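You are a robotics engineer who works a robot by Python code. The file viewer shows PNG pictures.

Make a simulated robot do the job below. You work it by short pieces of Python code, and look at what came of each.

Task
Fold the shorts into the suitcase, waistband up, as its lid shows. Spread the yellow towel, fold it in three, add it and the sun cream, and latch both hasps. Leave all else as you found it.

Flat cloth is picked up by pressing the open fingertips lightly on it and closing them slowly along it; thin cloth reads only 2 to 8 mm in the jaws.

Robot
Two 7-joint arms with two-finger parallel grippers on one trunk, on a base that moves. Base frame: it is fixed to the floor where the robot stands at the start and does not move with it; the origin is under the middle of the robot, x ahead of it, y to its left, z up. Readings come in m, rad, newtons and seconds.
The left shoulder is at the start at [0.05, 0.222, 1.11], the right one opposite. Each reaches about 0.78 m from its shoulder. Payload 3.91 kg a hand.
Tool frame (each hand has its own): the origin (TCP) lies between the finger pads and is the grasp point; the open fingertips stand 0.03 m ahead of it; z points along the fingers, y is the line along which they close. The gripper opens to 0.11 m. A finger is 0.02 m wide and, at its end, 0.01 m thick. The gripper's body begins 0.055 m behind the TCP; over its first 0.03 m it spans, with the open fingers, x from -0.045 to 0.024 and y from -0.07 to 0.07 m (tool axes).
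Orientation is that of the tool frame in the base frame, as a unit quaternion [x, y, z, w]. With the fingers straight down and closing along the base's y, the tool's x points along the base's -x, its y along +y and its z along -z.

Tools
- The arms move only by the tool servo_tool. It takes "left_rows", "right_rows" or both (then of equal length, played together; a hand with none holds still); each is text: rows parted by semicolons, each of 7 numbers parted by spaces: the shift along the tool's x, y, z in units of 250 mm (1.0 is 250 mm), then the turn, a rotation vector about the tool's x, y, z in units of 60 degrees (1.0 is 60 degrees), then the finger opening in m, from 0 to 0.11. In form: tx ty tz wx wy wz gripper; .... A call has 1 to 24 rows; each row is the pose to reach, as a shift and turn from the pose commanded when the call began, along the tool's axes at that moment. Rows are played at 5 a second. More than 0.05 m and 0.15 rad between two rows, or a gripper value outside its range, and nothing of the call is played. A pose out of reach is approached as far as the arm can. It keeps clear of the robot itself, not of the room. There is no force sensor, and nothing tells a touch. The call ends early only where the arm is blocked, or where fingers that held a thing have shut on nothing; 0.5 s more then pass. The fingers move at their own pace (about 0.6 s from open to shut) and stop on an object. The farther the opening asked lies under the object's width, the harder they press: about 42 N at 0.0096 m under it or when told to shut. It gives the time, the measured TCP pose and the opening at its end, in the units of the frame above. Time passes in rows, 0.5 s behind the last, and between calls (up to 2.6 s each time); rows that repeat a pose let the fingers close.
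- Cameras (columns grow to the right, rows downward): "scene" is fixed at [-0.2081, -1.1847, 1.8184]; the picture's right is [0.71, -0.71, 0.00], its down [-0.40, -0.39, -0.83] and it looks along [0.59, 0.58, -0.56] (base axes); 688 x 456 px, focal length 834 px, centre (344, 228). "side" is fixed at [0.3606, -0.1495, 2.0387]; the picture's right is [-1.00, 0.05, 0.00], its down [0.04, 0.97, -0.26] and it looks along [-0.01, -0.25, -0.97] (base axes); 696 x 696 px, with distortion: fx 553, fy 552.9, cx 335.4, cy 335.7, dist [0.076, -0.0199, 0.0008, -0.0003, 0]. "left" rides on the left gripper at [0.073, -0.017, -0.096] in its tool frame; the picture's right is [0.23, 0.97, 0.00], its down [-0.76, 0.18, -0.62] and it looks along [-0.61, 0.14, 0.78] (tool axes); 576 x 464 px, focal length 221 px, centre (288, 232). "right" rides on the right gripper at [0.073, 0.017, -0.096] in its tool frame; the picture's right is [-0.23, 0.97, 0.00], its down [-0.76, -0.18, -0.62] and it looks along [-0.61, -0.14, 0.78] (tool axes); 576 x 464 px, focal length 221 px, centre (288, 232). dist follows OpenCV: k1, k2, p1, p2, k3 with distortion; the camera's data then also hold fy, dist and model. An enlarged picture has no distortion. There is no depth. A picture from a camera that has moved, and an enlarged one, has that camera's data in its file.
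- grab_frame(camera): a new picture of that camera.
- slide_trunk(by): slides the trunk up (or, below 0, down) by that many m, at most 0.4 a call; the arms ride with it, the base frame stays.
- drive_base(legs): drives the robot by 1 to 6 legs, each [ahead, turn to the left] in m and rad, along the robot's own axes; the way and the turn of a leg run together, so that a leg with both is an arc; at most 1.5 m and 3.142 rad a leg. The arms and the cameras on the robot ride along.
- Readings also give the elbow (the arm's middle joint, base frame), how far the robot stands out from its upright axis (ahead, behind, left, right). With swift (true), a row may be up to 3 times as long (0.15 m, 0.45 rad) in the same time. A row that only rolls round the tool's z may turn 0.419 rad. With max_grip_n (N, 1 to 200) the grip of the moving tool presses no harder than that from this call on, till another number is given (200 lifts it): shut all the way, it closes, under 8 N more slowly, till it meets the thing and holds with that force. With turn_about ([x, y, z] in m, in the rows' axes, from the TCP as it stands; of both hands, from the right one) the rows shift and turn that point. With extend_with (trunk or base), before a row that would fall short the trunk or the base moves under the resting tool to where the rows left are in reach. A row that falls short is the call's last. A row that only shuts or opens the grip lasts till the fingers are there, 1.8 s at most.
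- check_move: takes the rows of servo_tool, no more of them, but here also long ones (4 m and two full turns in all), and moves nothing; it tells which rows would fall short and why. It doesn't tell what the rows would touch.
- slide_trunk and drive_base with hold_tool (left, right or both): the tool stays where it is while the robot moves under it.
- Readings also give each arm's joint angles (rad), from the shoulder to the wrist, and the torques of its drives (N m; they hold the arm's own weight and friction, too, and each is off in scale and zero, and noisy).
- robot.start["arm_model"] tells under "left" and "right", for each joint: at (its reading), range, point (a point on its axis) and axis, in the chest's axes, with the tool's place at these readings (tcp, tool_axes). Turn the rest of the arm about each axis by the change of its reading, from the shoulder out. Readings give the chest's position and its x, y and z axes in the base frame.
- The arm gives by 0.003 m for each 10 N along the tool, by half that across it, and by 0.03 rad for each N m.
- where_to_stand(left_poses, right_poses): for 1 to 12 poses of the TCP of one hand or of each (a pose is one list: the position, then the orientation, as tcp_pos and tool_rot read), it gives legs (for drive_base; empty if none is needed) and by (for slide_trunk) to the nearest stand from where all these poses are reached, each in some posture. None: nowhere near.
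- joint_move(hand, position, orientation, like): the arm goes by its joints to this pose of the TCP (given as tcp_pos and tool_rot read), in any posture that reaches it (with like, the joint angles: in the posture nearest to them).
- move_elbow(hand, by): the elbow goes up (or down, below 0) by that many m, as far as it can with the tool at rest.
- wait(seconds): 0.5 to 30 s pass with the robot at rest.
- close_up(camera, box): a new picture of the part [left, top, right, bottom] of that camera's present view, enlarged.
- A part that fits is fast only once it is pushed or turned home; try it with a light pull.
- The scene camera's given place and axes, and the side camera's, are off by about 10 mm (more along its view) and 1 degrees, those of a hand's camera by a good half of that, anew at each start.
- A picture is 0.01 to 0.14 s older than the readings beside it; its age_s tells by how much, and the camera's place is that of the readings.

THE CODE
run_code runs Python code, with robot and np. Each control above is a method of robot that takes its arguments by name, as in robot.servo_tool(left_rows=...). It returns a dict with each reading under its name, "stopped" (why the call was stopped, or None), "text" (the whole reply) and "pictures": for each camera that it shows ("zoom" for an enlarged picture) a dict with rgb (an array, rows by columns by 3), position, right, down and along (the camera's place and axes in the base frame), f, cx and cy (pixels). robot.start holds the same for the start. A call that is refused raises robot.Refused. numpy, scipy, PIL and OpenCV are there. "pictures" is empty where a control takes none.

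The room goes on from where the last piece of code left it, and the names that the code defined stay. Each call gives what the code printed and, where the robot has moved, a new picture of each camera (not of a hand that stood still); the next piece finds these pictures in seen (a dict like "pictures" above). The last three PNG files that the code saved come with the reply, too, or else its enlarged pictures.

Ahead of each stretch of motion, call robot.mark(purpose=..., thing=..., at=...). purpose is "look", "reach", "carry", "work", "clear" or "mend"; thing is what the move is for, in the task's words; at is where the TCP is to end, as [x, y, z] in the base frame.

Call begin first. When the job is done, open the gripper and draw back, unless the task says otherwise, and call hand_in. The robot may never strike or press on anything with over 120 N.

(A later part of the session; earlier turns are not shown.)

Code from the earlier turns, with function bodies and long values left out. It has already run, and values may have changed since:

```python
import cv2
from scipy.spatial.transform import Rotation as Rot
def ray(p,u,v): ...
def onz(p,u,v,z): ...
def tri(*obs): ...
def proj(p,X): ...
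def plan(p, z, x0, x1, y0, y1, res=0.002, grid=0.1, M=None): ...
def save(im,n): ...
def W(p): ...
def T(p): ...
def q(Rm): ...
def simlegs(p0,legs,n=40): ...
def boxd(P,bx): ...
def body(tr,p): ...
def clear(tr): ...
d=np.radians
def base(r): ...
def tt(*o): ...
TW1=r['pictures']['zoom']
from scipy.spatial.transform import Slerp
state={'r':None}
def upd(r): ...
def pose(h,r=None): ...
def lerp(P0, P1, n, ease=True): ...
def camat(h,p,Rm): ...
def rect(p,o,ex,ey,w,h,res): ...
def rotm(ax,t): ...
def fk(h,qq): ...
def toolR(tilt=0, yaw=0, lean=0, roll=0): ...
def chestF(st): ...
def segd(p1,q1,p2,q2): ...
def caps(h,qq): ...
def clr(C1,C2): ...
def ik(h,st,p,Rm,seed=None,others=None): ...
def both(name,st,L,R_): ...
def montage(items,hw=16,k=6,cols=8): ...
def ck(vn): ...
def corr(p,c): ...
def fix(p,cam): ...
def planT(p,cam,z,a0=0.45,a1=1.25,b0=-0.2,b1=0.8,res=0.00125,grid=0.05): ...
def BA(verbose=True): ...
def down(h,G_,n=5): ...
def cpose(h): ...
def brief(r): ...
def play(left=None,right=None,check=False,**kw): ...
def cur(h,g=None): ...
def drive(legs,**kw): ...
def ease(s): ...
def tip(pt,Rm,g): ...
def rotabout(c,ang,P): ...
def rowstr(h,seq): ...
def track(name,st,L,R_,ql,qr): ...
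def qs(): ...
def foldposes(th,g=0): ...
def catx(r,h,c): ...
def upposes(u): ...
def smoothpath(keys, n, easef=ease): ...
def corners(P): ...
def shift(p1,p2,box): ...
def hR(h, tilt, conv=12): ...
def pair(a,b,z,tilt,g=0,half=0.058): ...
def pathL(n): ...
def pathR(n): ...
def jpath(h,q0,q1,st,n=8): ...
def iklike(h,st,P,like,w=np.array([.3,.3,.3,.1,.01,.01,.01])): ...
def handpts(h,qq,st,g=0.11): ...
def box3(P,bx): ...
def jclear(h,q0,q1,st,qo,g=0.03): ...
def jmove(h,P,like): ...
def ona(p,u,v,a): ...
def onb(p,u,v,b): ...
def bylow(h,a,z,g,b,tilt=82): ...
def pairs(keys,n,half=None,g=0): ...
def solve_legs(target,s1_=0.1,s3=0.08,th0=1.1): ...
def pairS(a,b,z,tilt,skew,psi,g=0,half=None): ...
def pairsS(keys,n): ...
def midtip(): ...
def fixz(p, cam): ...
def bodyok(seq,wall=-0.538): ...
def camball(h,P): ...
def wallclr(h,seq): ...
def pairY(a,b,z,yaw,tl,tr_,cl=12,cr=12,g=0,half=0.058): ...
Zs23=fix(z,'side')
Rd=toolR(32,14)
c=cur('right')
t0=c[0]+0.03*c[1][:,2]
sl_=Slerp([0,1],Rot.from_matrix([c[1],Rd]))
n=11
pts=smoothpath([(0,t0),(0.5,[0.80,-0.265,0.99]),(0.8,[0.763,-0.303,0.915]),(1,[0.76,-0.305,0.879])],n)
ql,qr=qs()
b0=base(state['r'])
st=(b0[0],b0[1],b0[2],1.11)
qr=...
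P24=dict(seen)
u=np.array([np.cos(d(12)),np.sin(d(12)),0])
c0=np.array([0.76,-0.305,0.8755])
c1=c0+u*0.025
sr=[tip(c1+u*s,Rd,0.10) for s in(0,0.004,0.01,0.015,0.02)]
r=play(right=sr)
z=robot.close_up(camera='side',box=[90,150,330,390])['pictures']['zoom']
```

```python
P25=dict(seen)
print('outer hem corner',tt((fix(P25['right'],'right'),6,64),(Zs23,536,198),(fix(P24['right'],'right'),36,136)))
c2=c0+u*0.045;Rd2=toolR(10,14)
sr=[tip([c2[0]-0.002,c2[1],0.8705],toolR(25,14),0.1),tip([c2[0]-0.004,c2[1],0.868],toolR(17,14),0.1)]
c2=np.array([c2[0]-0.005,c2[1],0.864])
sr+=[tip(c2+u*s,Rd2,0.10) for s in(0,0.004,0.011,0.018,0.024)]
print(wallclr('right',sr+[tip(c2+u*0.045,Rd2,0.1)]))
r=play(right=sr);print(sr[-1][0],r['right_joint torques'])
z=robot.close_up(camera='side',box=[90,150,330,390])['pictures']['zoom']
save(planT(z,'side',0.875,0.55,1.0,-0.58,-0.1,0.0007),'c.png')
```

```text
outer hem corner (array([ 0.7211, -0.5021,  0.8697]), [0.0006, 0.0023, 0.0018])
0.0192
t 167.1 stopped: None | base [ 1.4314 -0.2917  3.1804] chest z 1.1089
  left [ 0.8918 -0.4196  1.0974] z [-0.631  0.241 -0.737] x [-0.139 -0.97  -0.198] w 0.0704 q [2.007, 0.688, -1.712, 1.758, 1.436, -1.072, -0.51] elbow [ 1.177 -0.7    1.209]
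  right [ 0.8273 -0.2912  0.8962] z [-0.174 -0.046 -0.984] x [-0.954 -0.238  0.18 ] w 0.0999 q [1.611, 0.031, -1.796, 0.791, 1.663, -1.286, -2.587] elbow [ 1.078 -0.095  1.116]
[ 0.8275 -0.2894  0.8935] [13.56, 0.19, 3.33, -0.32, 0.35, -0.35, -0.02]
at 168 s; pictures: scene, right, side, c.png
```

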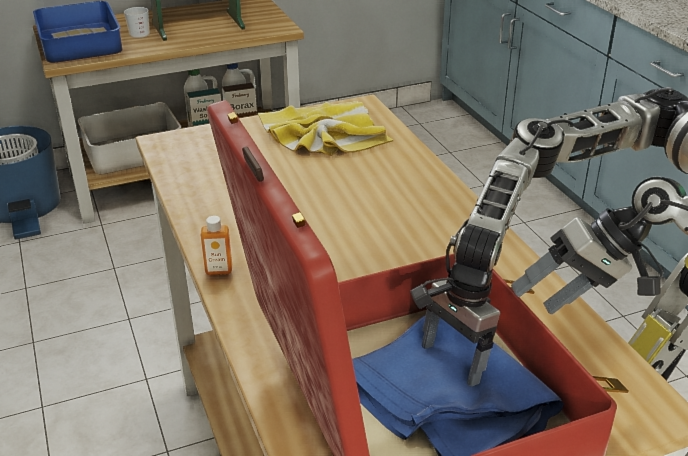

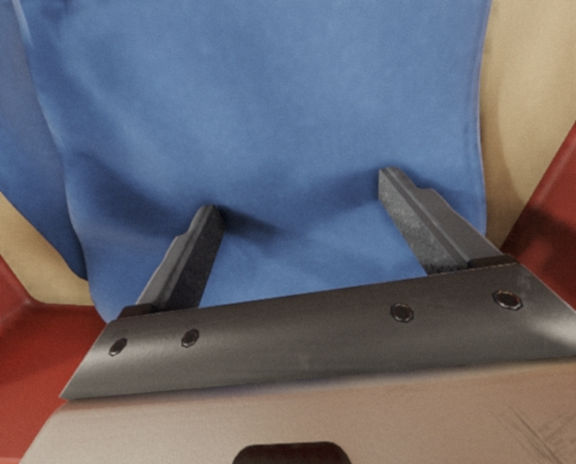

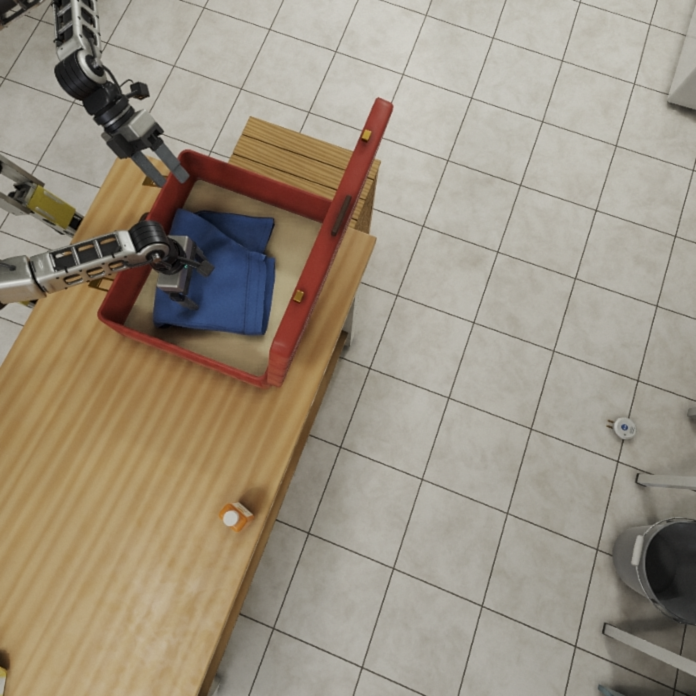

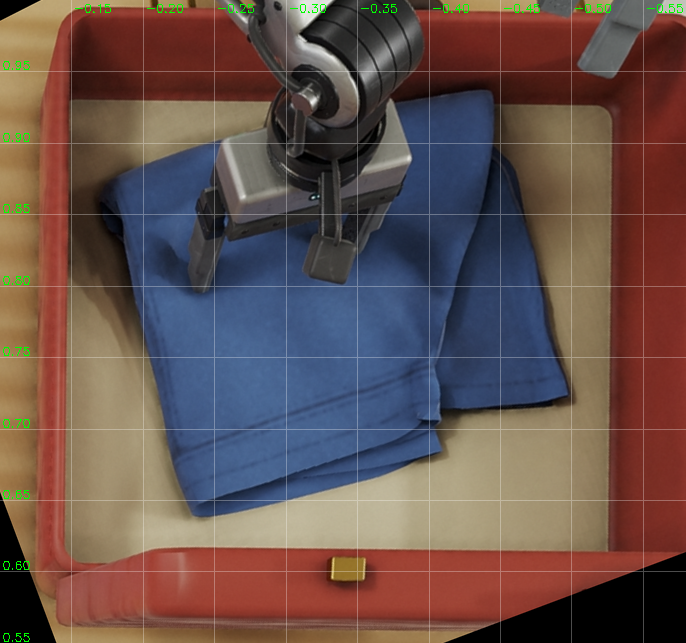

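```python
c=cur('right');t0=c[0]+0.03*c[1][:,2]
ks=smoothpath([(0,np.r_[t0,10,14]),(0.2,np.r_[t0+[0,0,0.03],12,14]),(0.55,[0.835,-0.25,0.99,22,8]),(1,[0.88,-0.13,1.05,30,0])],9)
sr=[tip(v[:3],toolR(v[3],v[4]),0.1-0.004*i) for i,v in enumerate(ks)]
if wallclr('right',sr)>0.008 and play(right=sr,check=True):
    robot.mark(purpose='clear',thing='shorts',at=list(W(sr[-1][0])))
    r=play(right=sr,swift=True)
z=robot.close_up(camera='side',box=[140,190,300,350])['pictures']['zoom']
zc=robot.close_up(camera='scene',box=[345,340,520,456])['pictures']['zoom']
zl=robot.close_up(camera='left',box=[190,0,390,200])['pictures']['zoom']
```

```text
every row is in reach
t 174.3 stopped: None | base [ 1.4314 -0.2917  3.1804] chest z 1.1103
  left [ 0.8916 -0.4197  1.0974] z [-0.631  0.241 -0.737] x [-0.139 -0.97  -0.198] w 0.0704 q [2.005, 0.688, -1.714, 1.759, 1.433, -1.07, -0.506] elbow [ 1.177 -0.701  1.21 ]
  right [ 0.8947 -0.1305  1.0758] z [-0.504 -0.001 -0.864] x [-0.864  0.004  0.504] w 0.0682 q [2.091, 0.73, -1.833, 1.735, 1.51, -1.325, -2.089] elbow [1.162 0.102 1.223]
at 174 s; pictures: scene, right, side, 183_zoom.png, 184_zoom.png, 185_zoom.png
```

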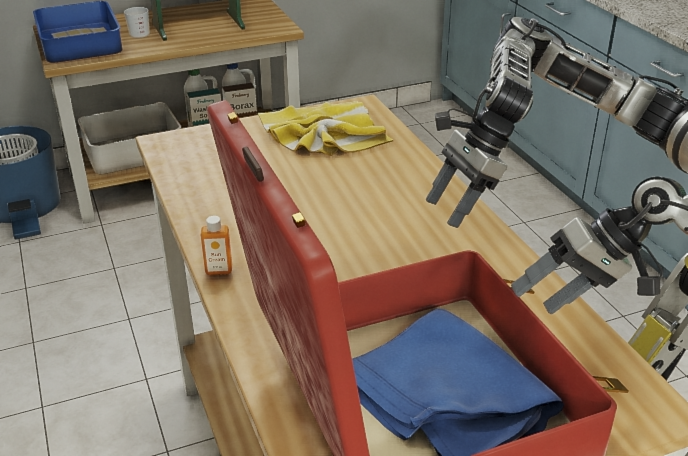

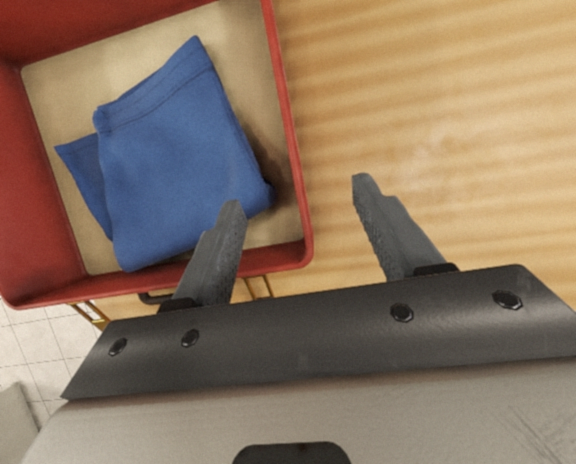

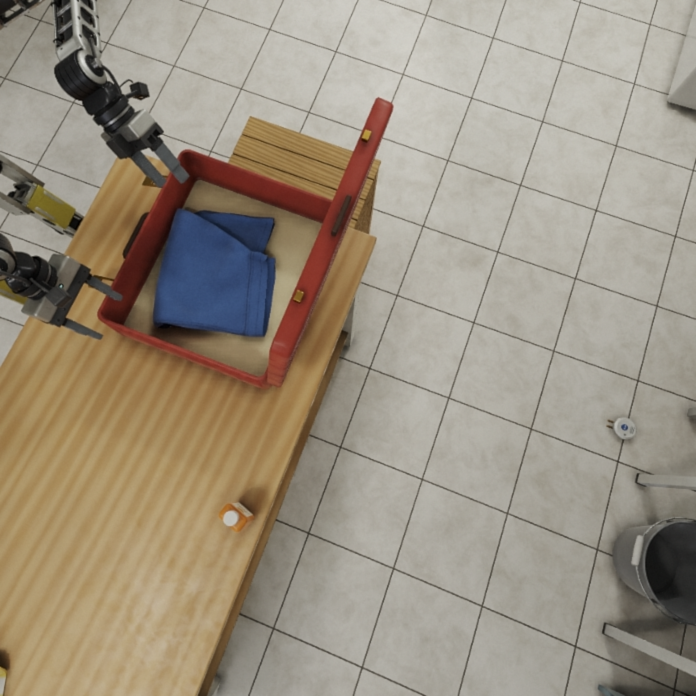

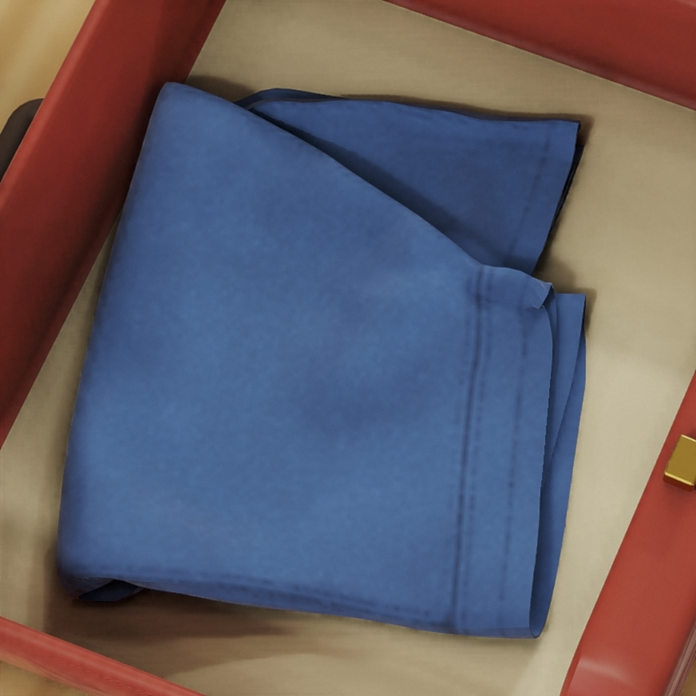

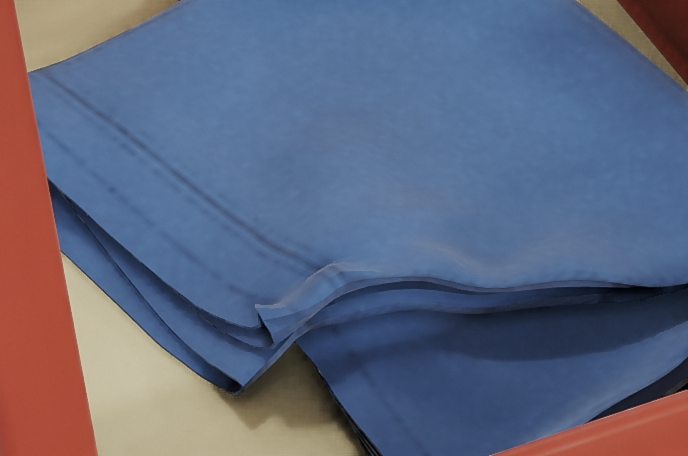

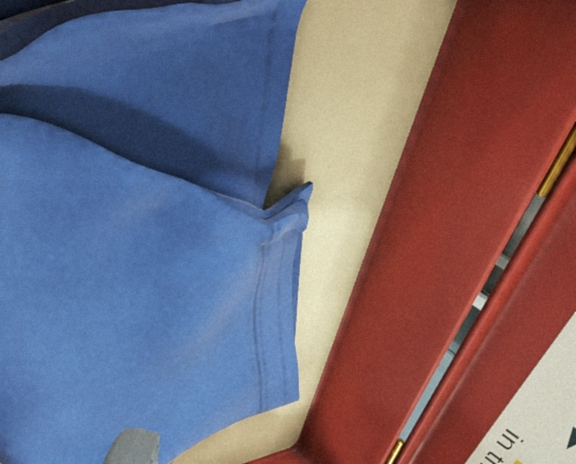

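```python
P26=dict(seen);Zs,Zc,Zl=fix(z,'side'),fix(zc,'scene'),fix(zl,'left')
print('lower tube corner',tt((Zs,585,294),(Zc,238,393),(Zl,311,182)))
print('upper tube corner',tt((Zs,541,309),(Zc,256,306)))
print('upper base',tt((Zs,482,266),(Zc,333,265)))
print('seam corner',tt((Zs,533,638),(Zl,299,399),(fix(P26['right'],'right'),196,36)))
print('outer hem corner',tt((Zs,580,121),(fix(P26['right'],'right'),55,146)))
m=cv2.inRange(cv2.cvtColor(planT(z,'side',0.875,0.55,1.0,-0.58,-0.1,0.001,0),cv2.COLOR_RGB2HSV),(95,90,20),(125,255,255))
cs=max(cv2.findContours(m,0,1)[0],key=cv2.contourArea);print(cv2.minAreaRect(cs),cv2.contourArea(cs))
zt=robot.close_up(camera='scene',box=[252,85,400,180])['pictures']['zoom']
save(zt['rgb'],'a.png')
save(np.hstack([planT(TW1,'right',0.855,0.75,1.15,0.42,0.8,0.0007),planT(zt,'scene',0.855,0.75,1.15,0.42,0.8,0.0007)]),'b.png')
```

```text
lower tube corner (array([ 0.685 , -0.4111,  0.866 ]), [0.0016, 0.002, 0.002])
upper tube corner (array([ 0.7004, -0.3907,  0.8834]), [0.0006, 0.0006])
upper base (array([ 0.7313, -0.3961,  0.8991]), [0.0011, 0.0011])
seam corner (array([ 0.6409, -0.2319,  0.8747]), [0.0023, 0.0023, 0.0036])
outer hem corner (array([ 0.7248, -0.5014,  0.8682]), [0.0005, 0.0005])
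((236.7693328857422, 209.70388793945312), (255.6851348876953, 282.11456298828125), 76.25508880615234) 66046.5
at 174 s; pictures: a.png, b.png
```

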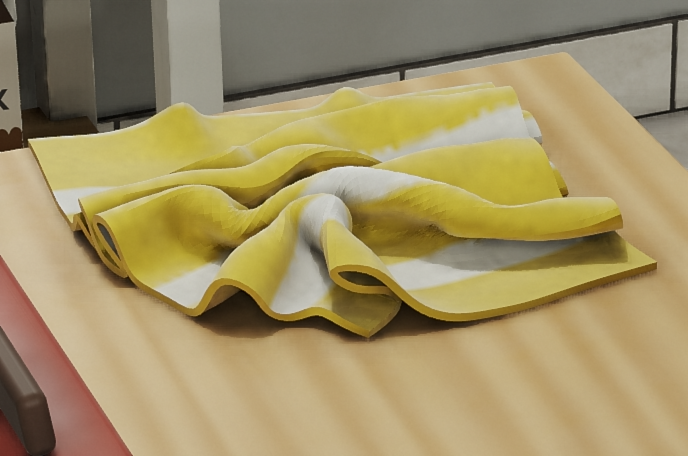

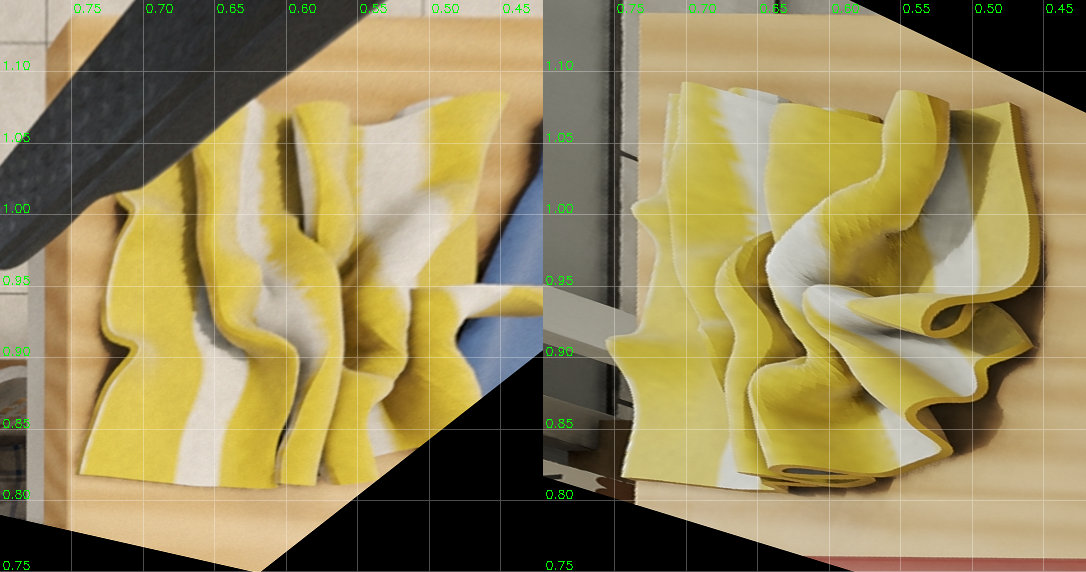

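```python
legs=solve_legs((1.432,0.40,d(180)),s1_=-0.07,s3=0.12,th0=-1.45);tr=simlegs(base(state['r']),legs);print(legs,tr[40::40],clear(tr),tr[:,0].min())
robot.mark(purpose='reach',thing='yellow towel',at=list(W([0.89,0.55,1.08])))
r=drive(legs)
```

```text
[[-0.07, np.float64(-1.6565103203093627)], [np.float64(0.6589810153959376), 0], [0.12, np.float64(1.6176772459404605)]] [[ 1.4752 -0.3359  1.5239]
 [ 1.5061  0.3223  1.5239]
 [ 1.432   0.4     3.1416]] {'lid': 0.275, 'table': -0.002, 't2': 0.714, 'mop': 1.416, 'cab': 0.104, 'behind': 1.728} 1.431366869778778
t 186.0 stopped: None | base [1.4377 0.3904 3.1534] chest z 1.1103
  left [0.8926 0.2801 1.0972] z [-0.626  0.257 -0.737] x [-0.165 -0.966 -0.197] w 0.0704 q [2.002, 0.689, -1.71, 1.759, 1.431, -1.07, -0.508] elbow [ 1.171 -0.008  1.209]
  right [0.9037 0.5695 1.076 ] z [-0.501  0.013 -0.865] x [-0.865  0.025  0.502] w 0.0682 q [2.087, 0.728, -1.827, 1.733, 1.511, -1.33, -2.091] elbow [1.175 0.794 1.222]
at 186 s; pictures: scene, right, left, side
```

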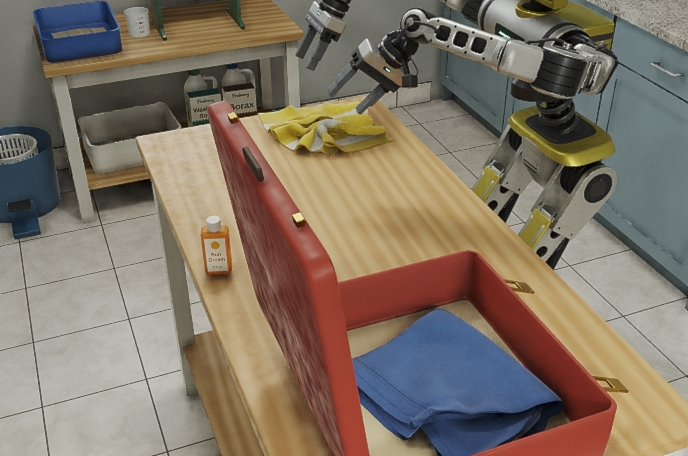

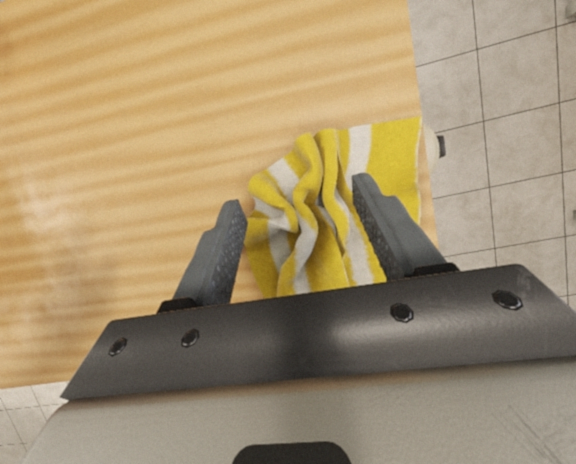

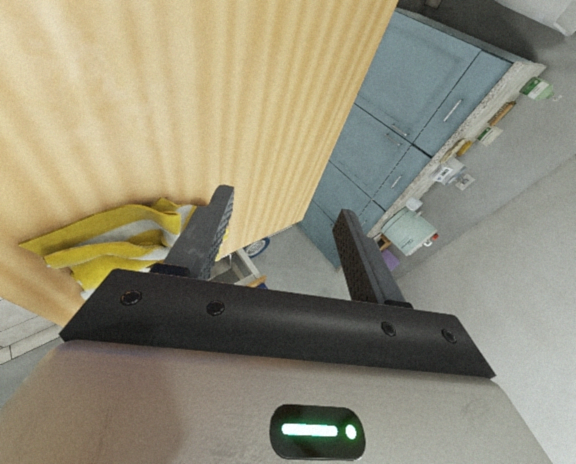

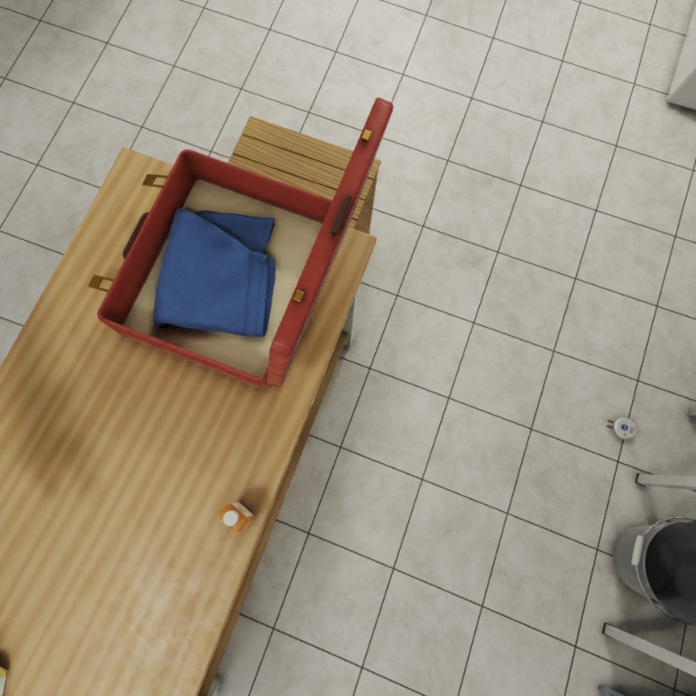

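```python
P27=dict(seen)
z=robot.close_up(camera='right',box=[230,100,450,300])['pictures']['zoom'];save(z['rgb'],'a.png')
EL=tip([1.055,0.475,0.925],hR('left',0,0),0.06);ER=tip([1.062,0.70,0.925],hR('right',0,0),0.06)
sl=lerp(cur('left'),EL,11);sr=lerp(cur('right'),ER,11)
sl=[(p+np.array([0,0,0.03*np.sin(np.pi*(i+1)/11)]),R_,g) for i,(p,R_,g) in enumerate(sl)];sr=[(p+np.array([0,0,0.03*np.sin(np.pi*(i+1)/11)]),R_,g) for i,(p,R_,g) in enumerate(sr)]
if play(sl,sr,check=True):
    robot.mark(purpose='reach',thing='yellow towel',at=list(W(ER[0])))
    r=play(sl,sr,swift=True)
```

```text
every row is in reach
t 188.8 stopped: None | base [1.4376 0.3905 3.1544] chest z 1.1106
  left [1.0553 0.4751 0.9551] z [ 0.001 -0.003 -1.   ] x [-0.002 -1.     0.003] w 0.0599 q [1.838, -0.028, -1.747, 1.506, 1.852, -1.412, -0.098] elbow [1.102 0.193 1.186]
  right [1.0626 0.7002 0.9551] z [-0.002  0.001 -1.   ] x [-0.003  1.     0.001] w 0.0592 q [2.046, 1.26, -1.991, 2.066, 1.709, -1.532, -0.787] elbow [1.28  0.89  1.153]
at 189 s; pictures: scene, right, left, side, a.png
```

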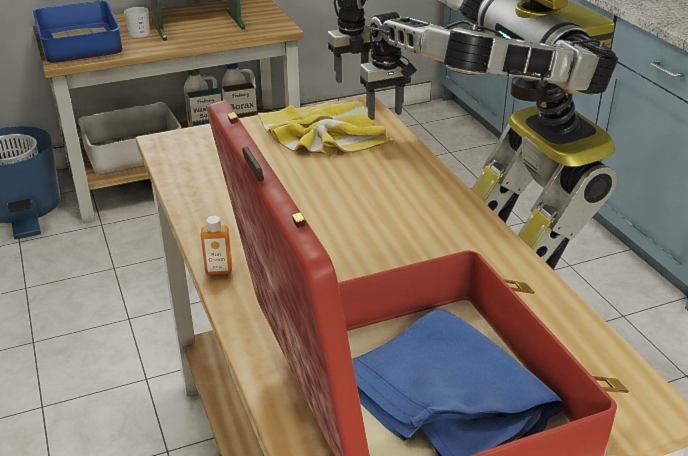

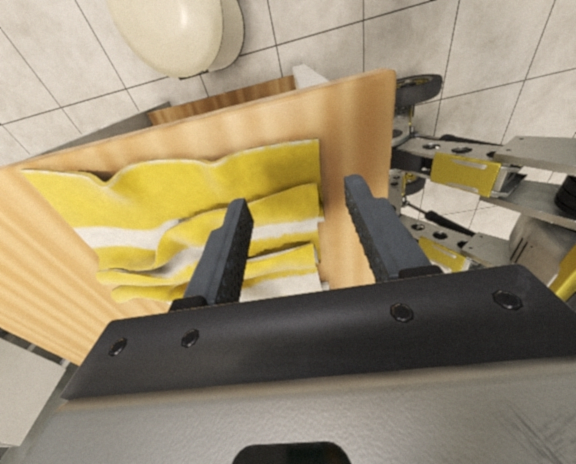

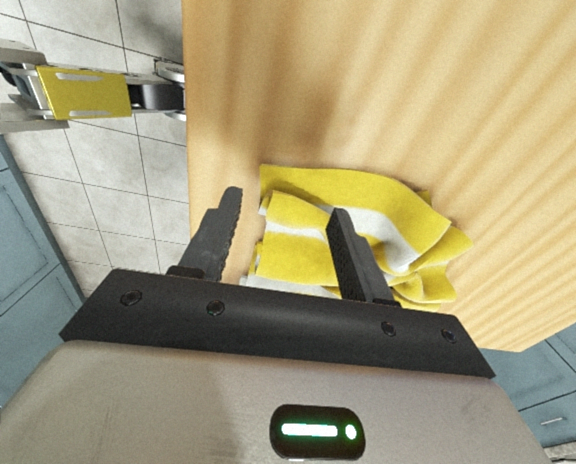

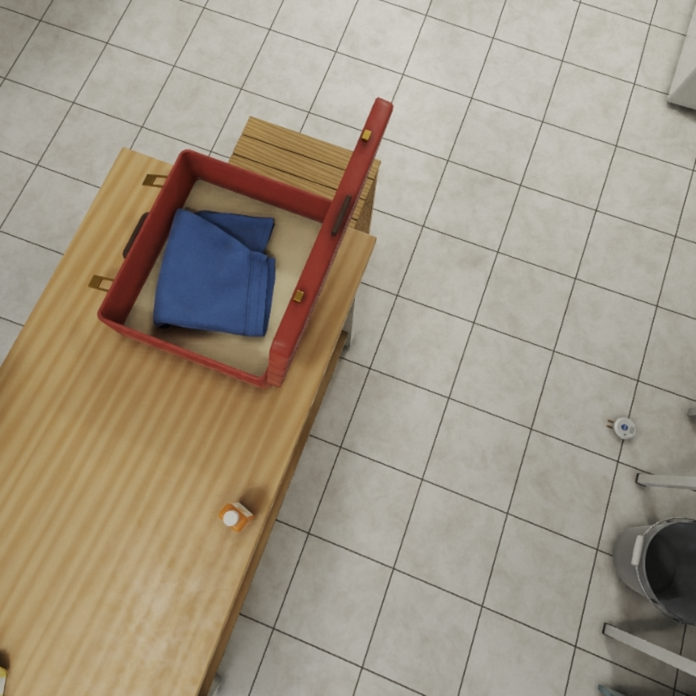

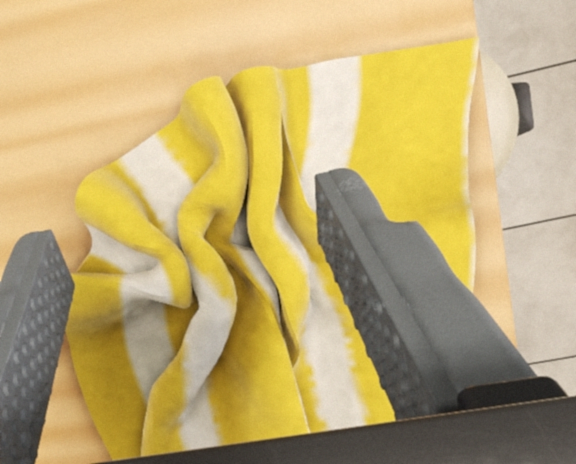

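```python
P28=dict(seen);L28,R28=fix(P28['left'],'left'),fix(P28['right'],'right')
print('A',T(onz(L28,260,164,0.853)),'D',T(onz(R28,320,139,0.853)))
print('pleat by A',tt((L28,271,193),(fix(P27['left'],'left'),47,260)),T(onz(L28,271,193,0.88)),'pleat by D',T(onz(R28,316,182,0.88)),T(onz(R28,316,182,0.87)))
save(np.hstack([planT(P28['right'],'right',0.853,0.78,1.16,0.55,0.8,0.0005,0.02),planT(P28['left'],'left',0.853,0.78,1.16,0.38,0.63,0.0005,0.02)]),'a.png')
```

```text
A [1.0792 0.4749 0.853 ] D [1.0875 0.7106 0.853 ]
pleat by A (array([1.0636, 0.4904, 0.8777]), [0.0019, 0.0019]) [1.0652 0.4878 0.88  ] pleat by D [1.078  0.6864 0.88  ] [1.0783 0.6813 0.87  ]
at 189 s; pictures: a.png
```

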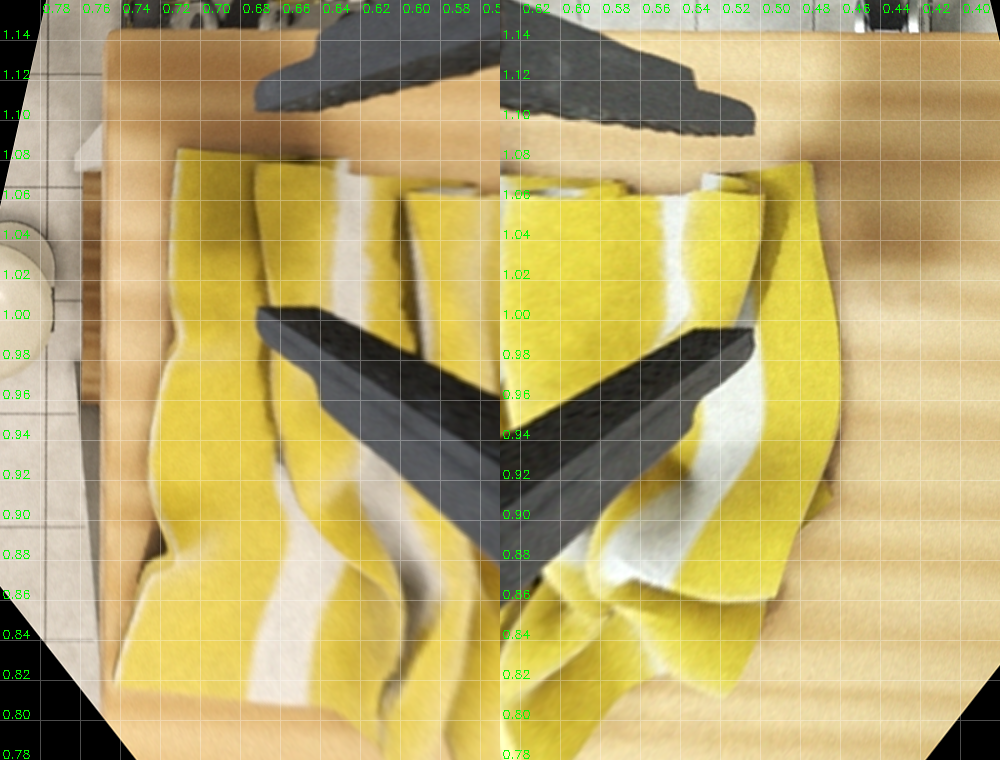

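```python
RLt,RRt=hR('left',3,0),hR('right',3,0)
GL=tip([1.057,0.478,0.85],RLt,0.056);GRt=tip([1.064,0.701,0.85],RRt,0.056)
sl=down('left',GL);sr=down('right',GRt)
for i in range(1,9):
    s=min(1,i/7);sl.append(tip([1.057,0.478+0.005*min(1,i/2),0.85],RLt,0.056*(1-s)));sr.append(tip([1.064,0.701-0.003*min(1,i/2),0.85],RRt,0.056*(1-s)))
if play(sl,sr,check=True):
    robot.mark(purpose='work',thing='yellow towel (pinch two corners)',at=list(W(sr[-1][0])))
    r=play(sl,sr)
```

```text
every row is in reach
t 198.0 stopped: None | base [1.4376 0.3905 3.1544] chest z 1.1112
  left [1.0588 0.4833 0.8834] z [-0.057 -0.003 -0.998] x [ 0.001 -1.     0.003] w 0.0064 q [1.737, -0.08, -1.869, 1.525, 1.7, -1.272, -0.014] elbow [1.098 0.209 1.154]
  right [1.0639 0.6973 0.8837] z [-0.056 -0.001 -0.998] x [-0.003  1.    -0.001] w 0.0044 q [1.874, 1.276, -2.054, 2.11, 1.508, -1.323, -0.737] elbow [1.279 0.892 1.133]
at 198 s; pictures: scene, right, left, side
```

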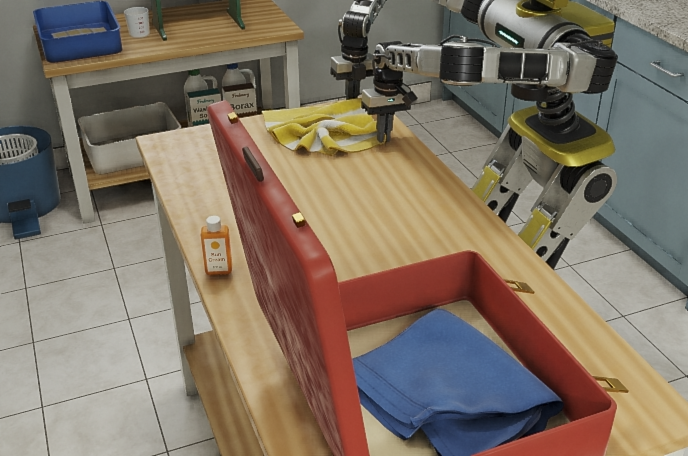

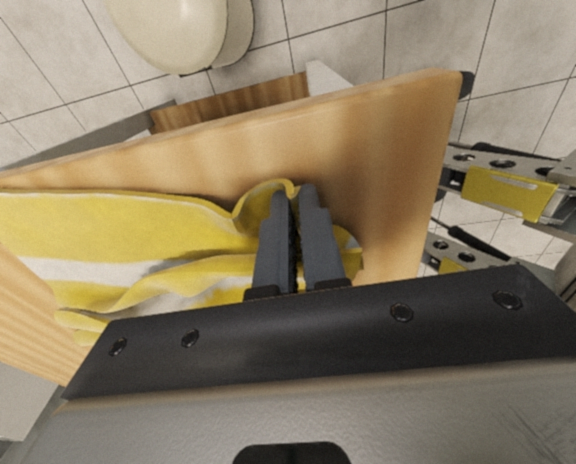

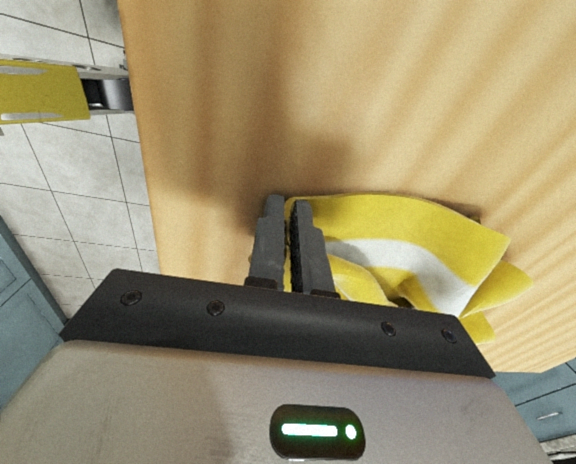

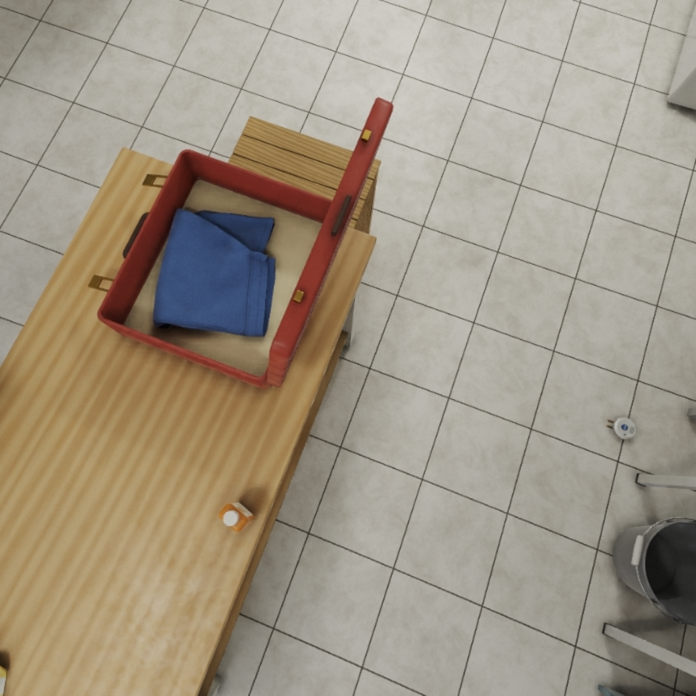

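```python
kl=[(0,[1.057,0.483,0.85,3]),(0.15,[1.05,0.47,0.91,3]),(0.55,[1.0,0.31,1.07,8]),(1,[0.93,0.17,1.19,18])]
kr=[(0,[1.064,0.698,0.85,3]),(0.15,[1.056,0.695,0.91,3]),(0.55,[1.0,0.66,1.07,8]),(1,[0.93,0.62,1.19,18])]
sl=[tip(v[:3],hR('left',v[3],0),0) for v in smoothpath(kl,16)];sr=[tip(v[:3],hR('right',v[3],0),0) for v in smoothpath(kr,16)]
if play(sl,sr,check=True):
    robot.mark(purpose='work',thing='yellow towel (spread it)',at=list(W(sr[-1][0])))
    r=play(sl,sr)
    z=robot.close_up(camera='scene',box=[250,0,480,190])['pictures']['zoom']
```

```text
every row is in reach
t 201.7 stopped: None | base [1.4376 0.3905 3.1544] chest z 1.1108
  left [0.9386 0.1704 1.2186] z [-0.309  0.001 -0.951] x [-0.001 -1.    -0.001] w 0.004 q [2.236, 0.635, -1.623, 1.319, 1.813, -1.787, -0.878] elbow [1.194 0.006 1.265]
  right [0.9396 0.6182 1.2189] z [-0.31  -0.004 -0.951] x [-0.007  1.    -0.002] w 0.0043 q [2.318, 0.677, -1.74, 1.353, 1.874, -1.745, -0.892] elbow [1.201 0.782 1.274]
at 203 s; pictures: scene, right, left, side, 199_zoom.png
```

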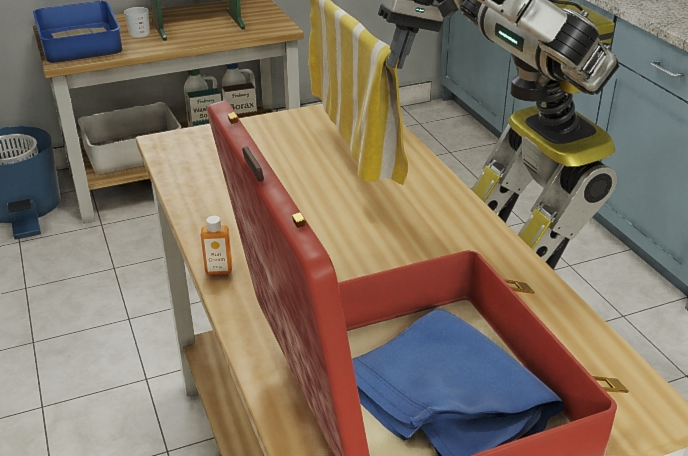

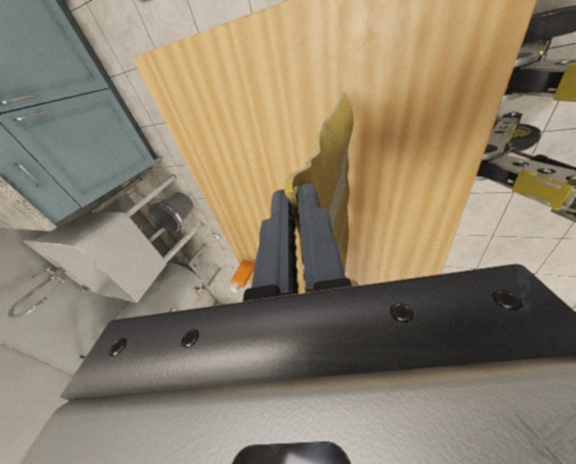

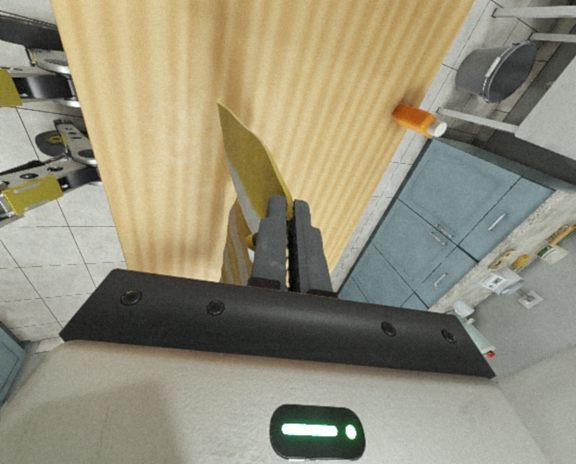

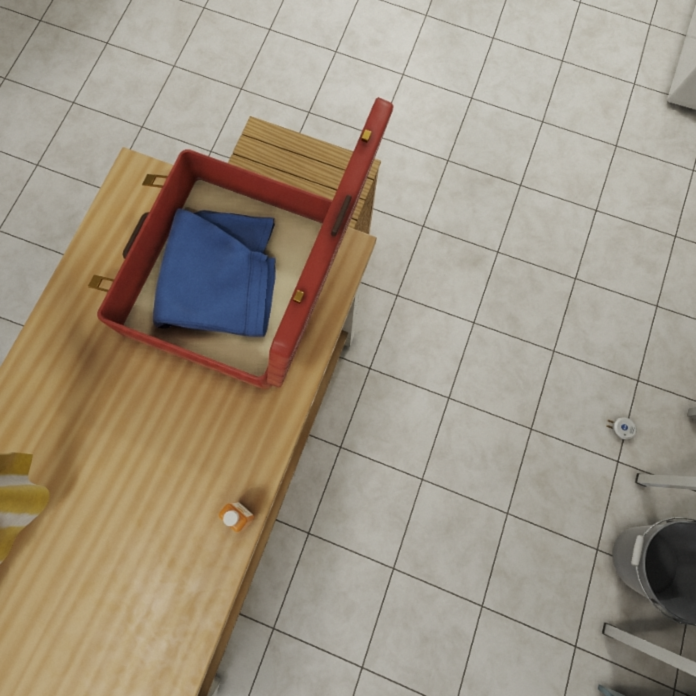

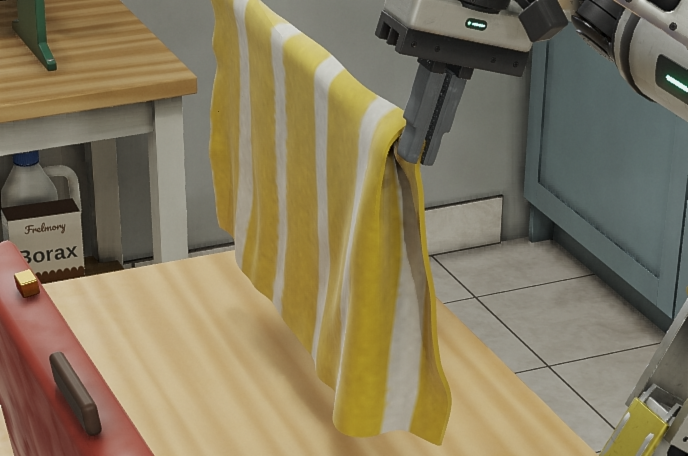

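```python
P29=dict(seen)
z=robot.close_up(camera='scene',box=[335,15,450,95])
z=robot.close_up(camera='left',box=[200,160,350,300])
z=robot.close_up(camera='right',box=[230,140,380,300])
print(state['r']['left_joint torques'],state['r']['right_joint torques'])
```

```text
[14.52, -1.59, 3.84, -2.14, -0.99, 0.08, 0.19] [11.65, -1.18, 4.45, -3.24, -0.92, -0.11, -0.07]
at 205 s; pictures: 201_zoom.png, 202_zoom.png, 203_zoom.png
```

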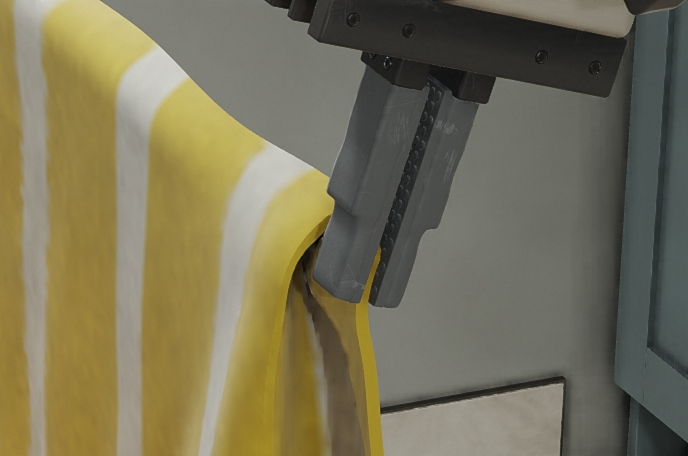

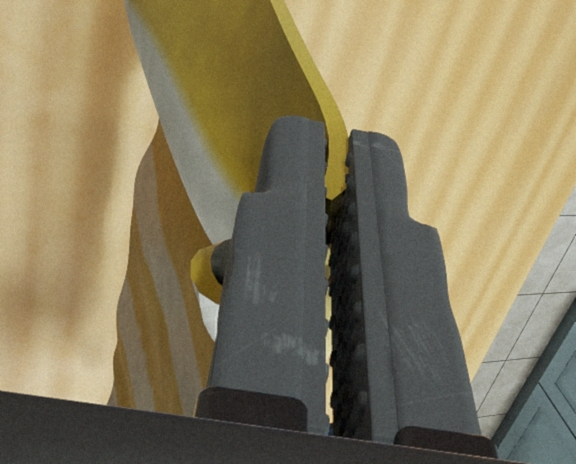

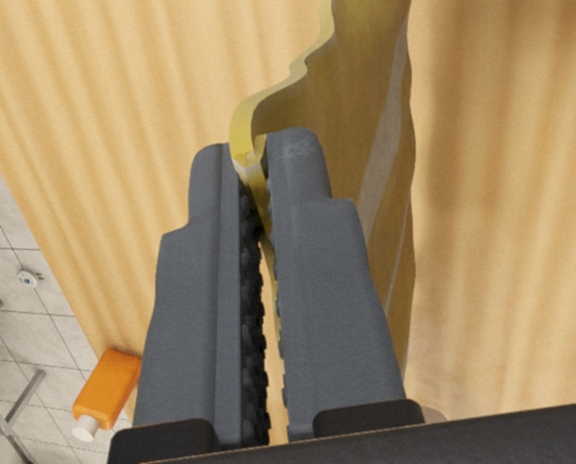

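```python
sl=[tip([0.93,b_,1.19],hR('left',18,0),0) for b_ in(0.17,0.164,0.155,0.144,0.133,0.125)]
robot.mark(purpose='work',thing='yellow towel (spread it)',at=list(W(sl[-1][0])))
r=play(sl,max_grip_n=4);print(r['left_joint torques'],r['right_joint torques'])
z=robot.close_up(camera='scene',box=[280,0,480,200])
```

```text
t 207.0 stopped: None | base [1.4376 0.3905 3.1544] chest z 1.1109
  left [0.9392 0.1243 1.2184] z [-0.313  0.003 -0.95 ] x [-0.    -1.    -0.003] w 0.0055 q [2.229, 0.728, -1.613, 1.314, 1.778, -1.81, -0.974] elbow [ 1.206 -0.016  1.254]
  right [0.9396 0.6199 1.2185] z [-0.309  0.001 -0.951] x [-0.004  1.     0.002] w 0.0043 q [2.318, 0.681, -1.742, 1.353, 1.873, -1.749, -0.892] elbow [1.2   0.783 1.274]
[14.41, -3.76, 4.34, -1.43, -0.29, 0.38, 0.15] [11.51, -2.44, 5.06, -2.24, -0.28, 0.42, -0.02]
at 208 s; pictures: scene, left, side, 205_zoom.png
```

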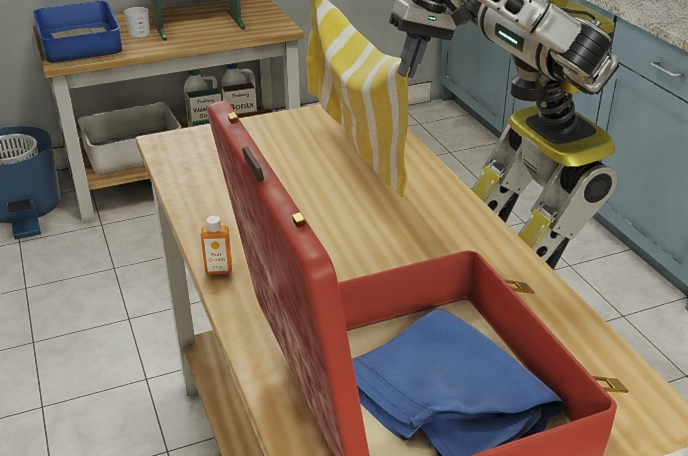

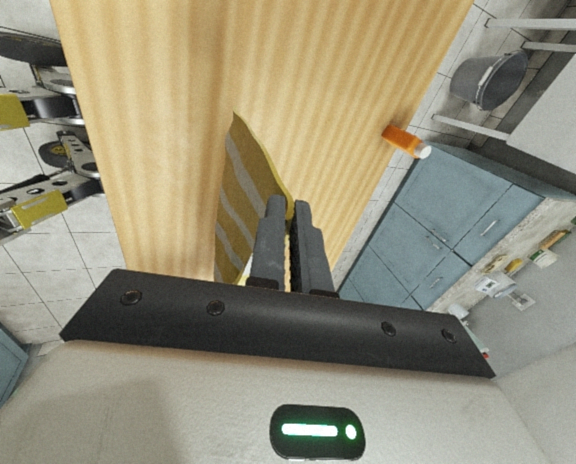

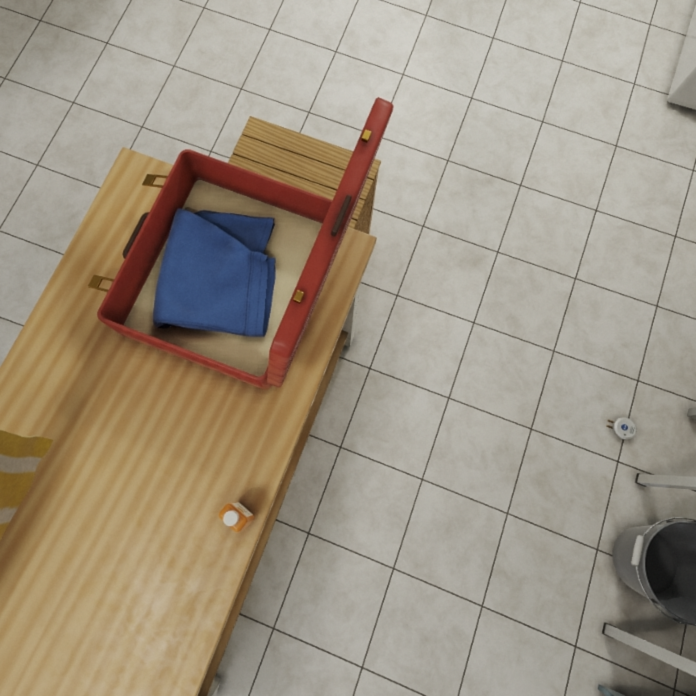

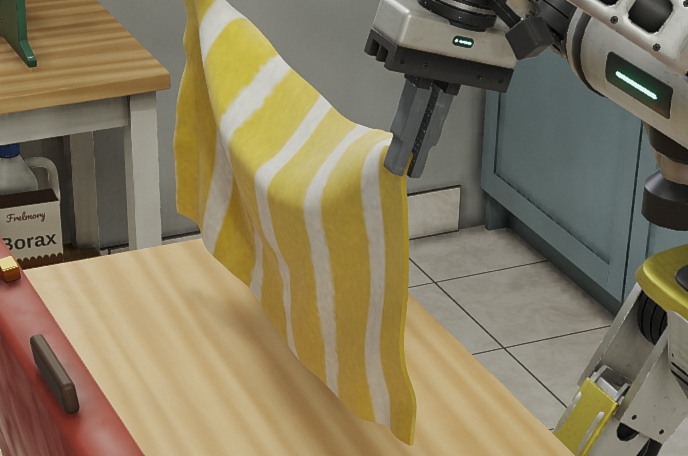

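```python
kl=[(0,[0.93,0.125,1.19,18]),(1,[0.80,0.112,1.175,32])];kr=[(0,[0.93,0.62,1.19,18]),(1,[0.80,0.632,1.175,32])]
sl=[tip(v[:3],hR('left',v[3],0),0) for v in smoothpath(kl,8)];sr=[tip(v[:3],hR('right',v[3],0),0) for v in smoothpath(kr,8)]
if play(sl,sr,check=True):
    robot.mark(purpose='work',thing='yellow towel (spread it)',at=list(W(sr[-1][0])))
    r=play(sl,sr,max_grip_n=200);print(r['left_joint torques'],r['right_joint torques'])
    z=robot.close_up(camera='scene',box=[220,0,440,215])
```

```text
every row is in reach
t 212.3 stopped: None | base [1.4376 0.3905 3.1544] chest z 1.1098
  left [0.8162 0.1121 1.1999] z [-0.528  0.    -0.849] x [ 0.003 -1.    -0.002] w 0.0039 q [2.086, 0.56, -1.63, 0.951, 1.595, -1.48, -1.19] elbow [1.163 0.025 1.238]
  right [0.8158 0.6313 1.2001] z [-0.529  0.    -0.849] x [-0.005  1.     0.004] w 0.0043 q [2.168, 0.532, -1.789, 1.012, 1.7, -1.426, -1.1] elbow [1.16  0.745 1.256]
[16.5, -2.18, 3.7, -1.23, -0.62, 0.82, 0.21] [14.51, -0.57, 4.66, -1.97, -0.48, 0.57, -0.04]
at 213 s; pictures: scene, right, left, side, 209_zoom.png
```

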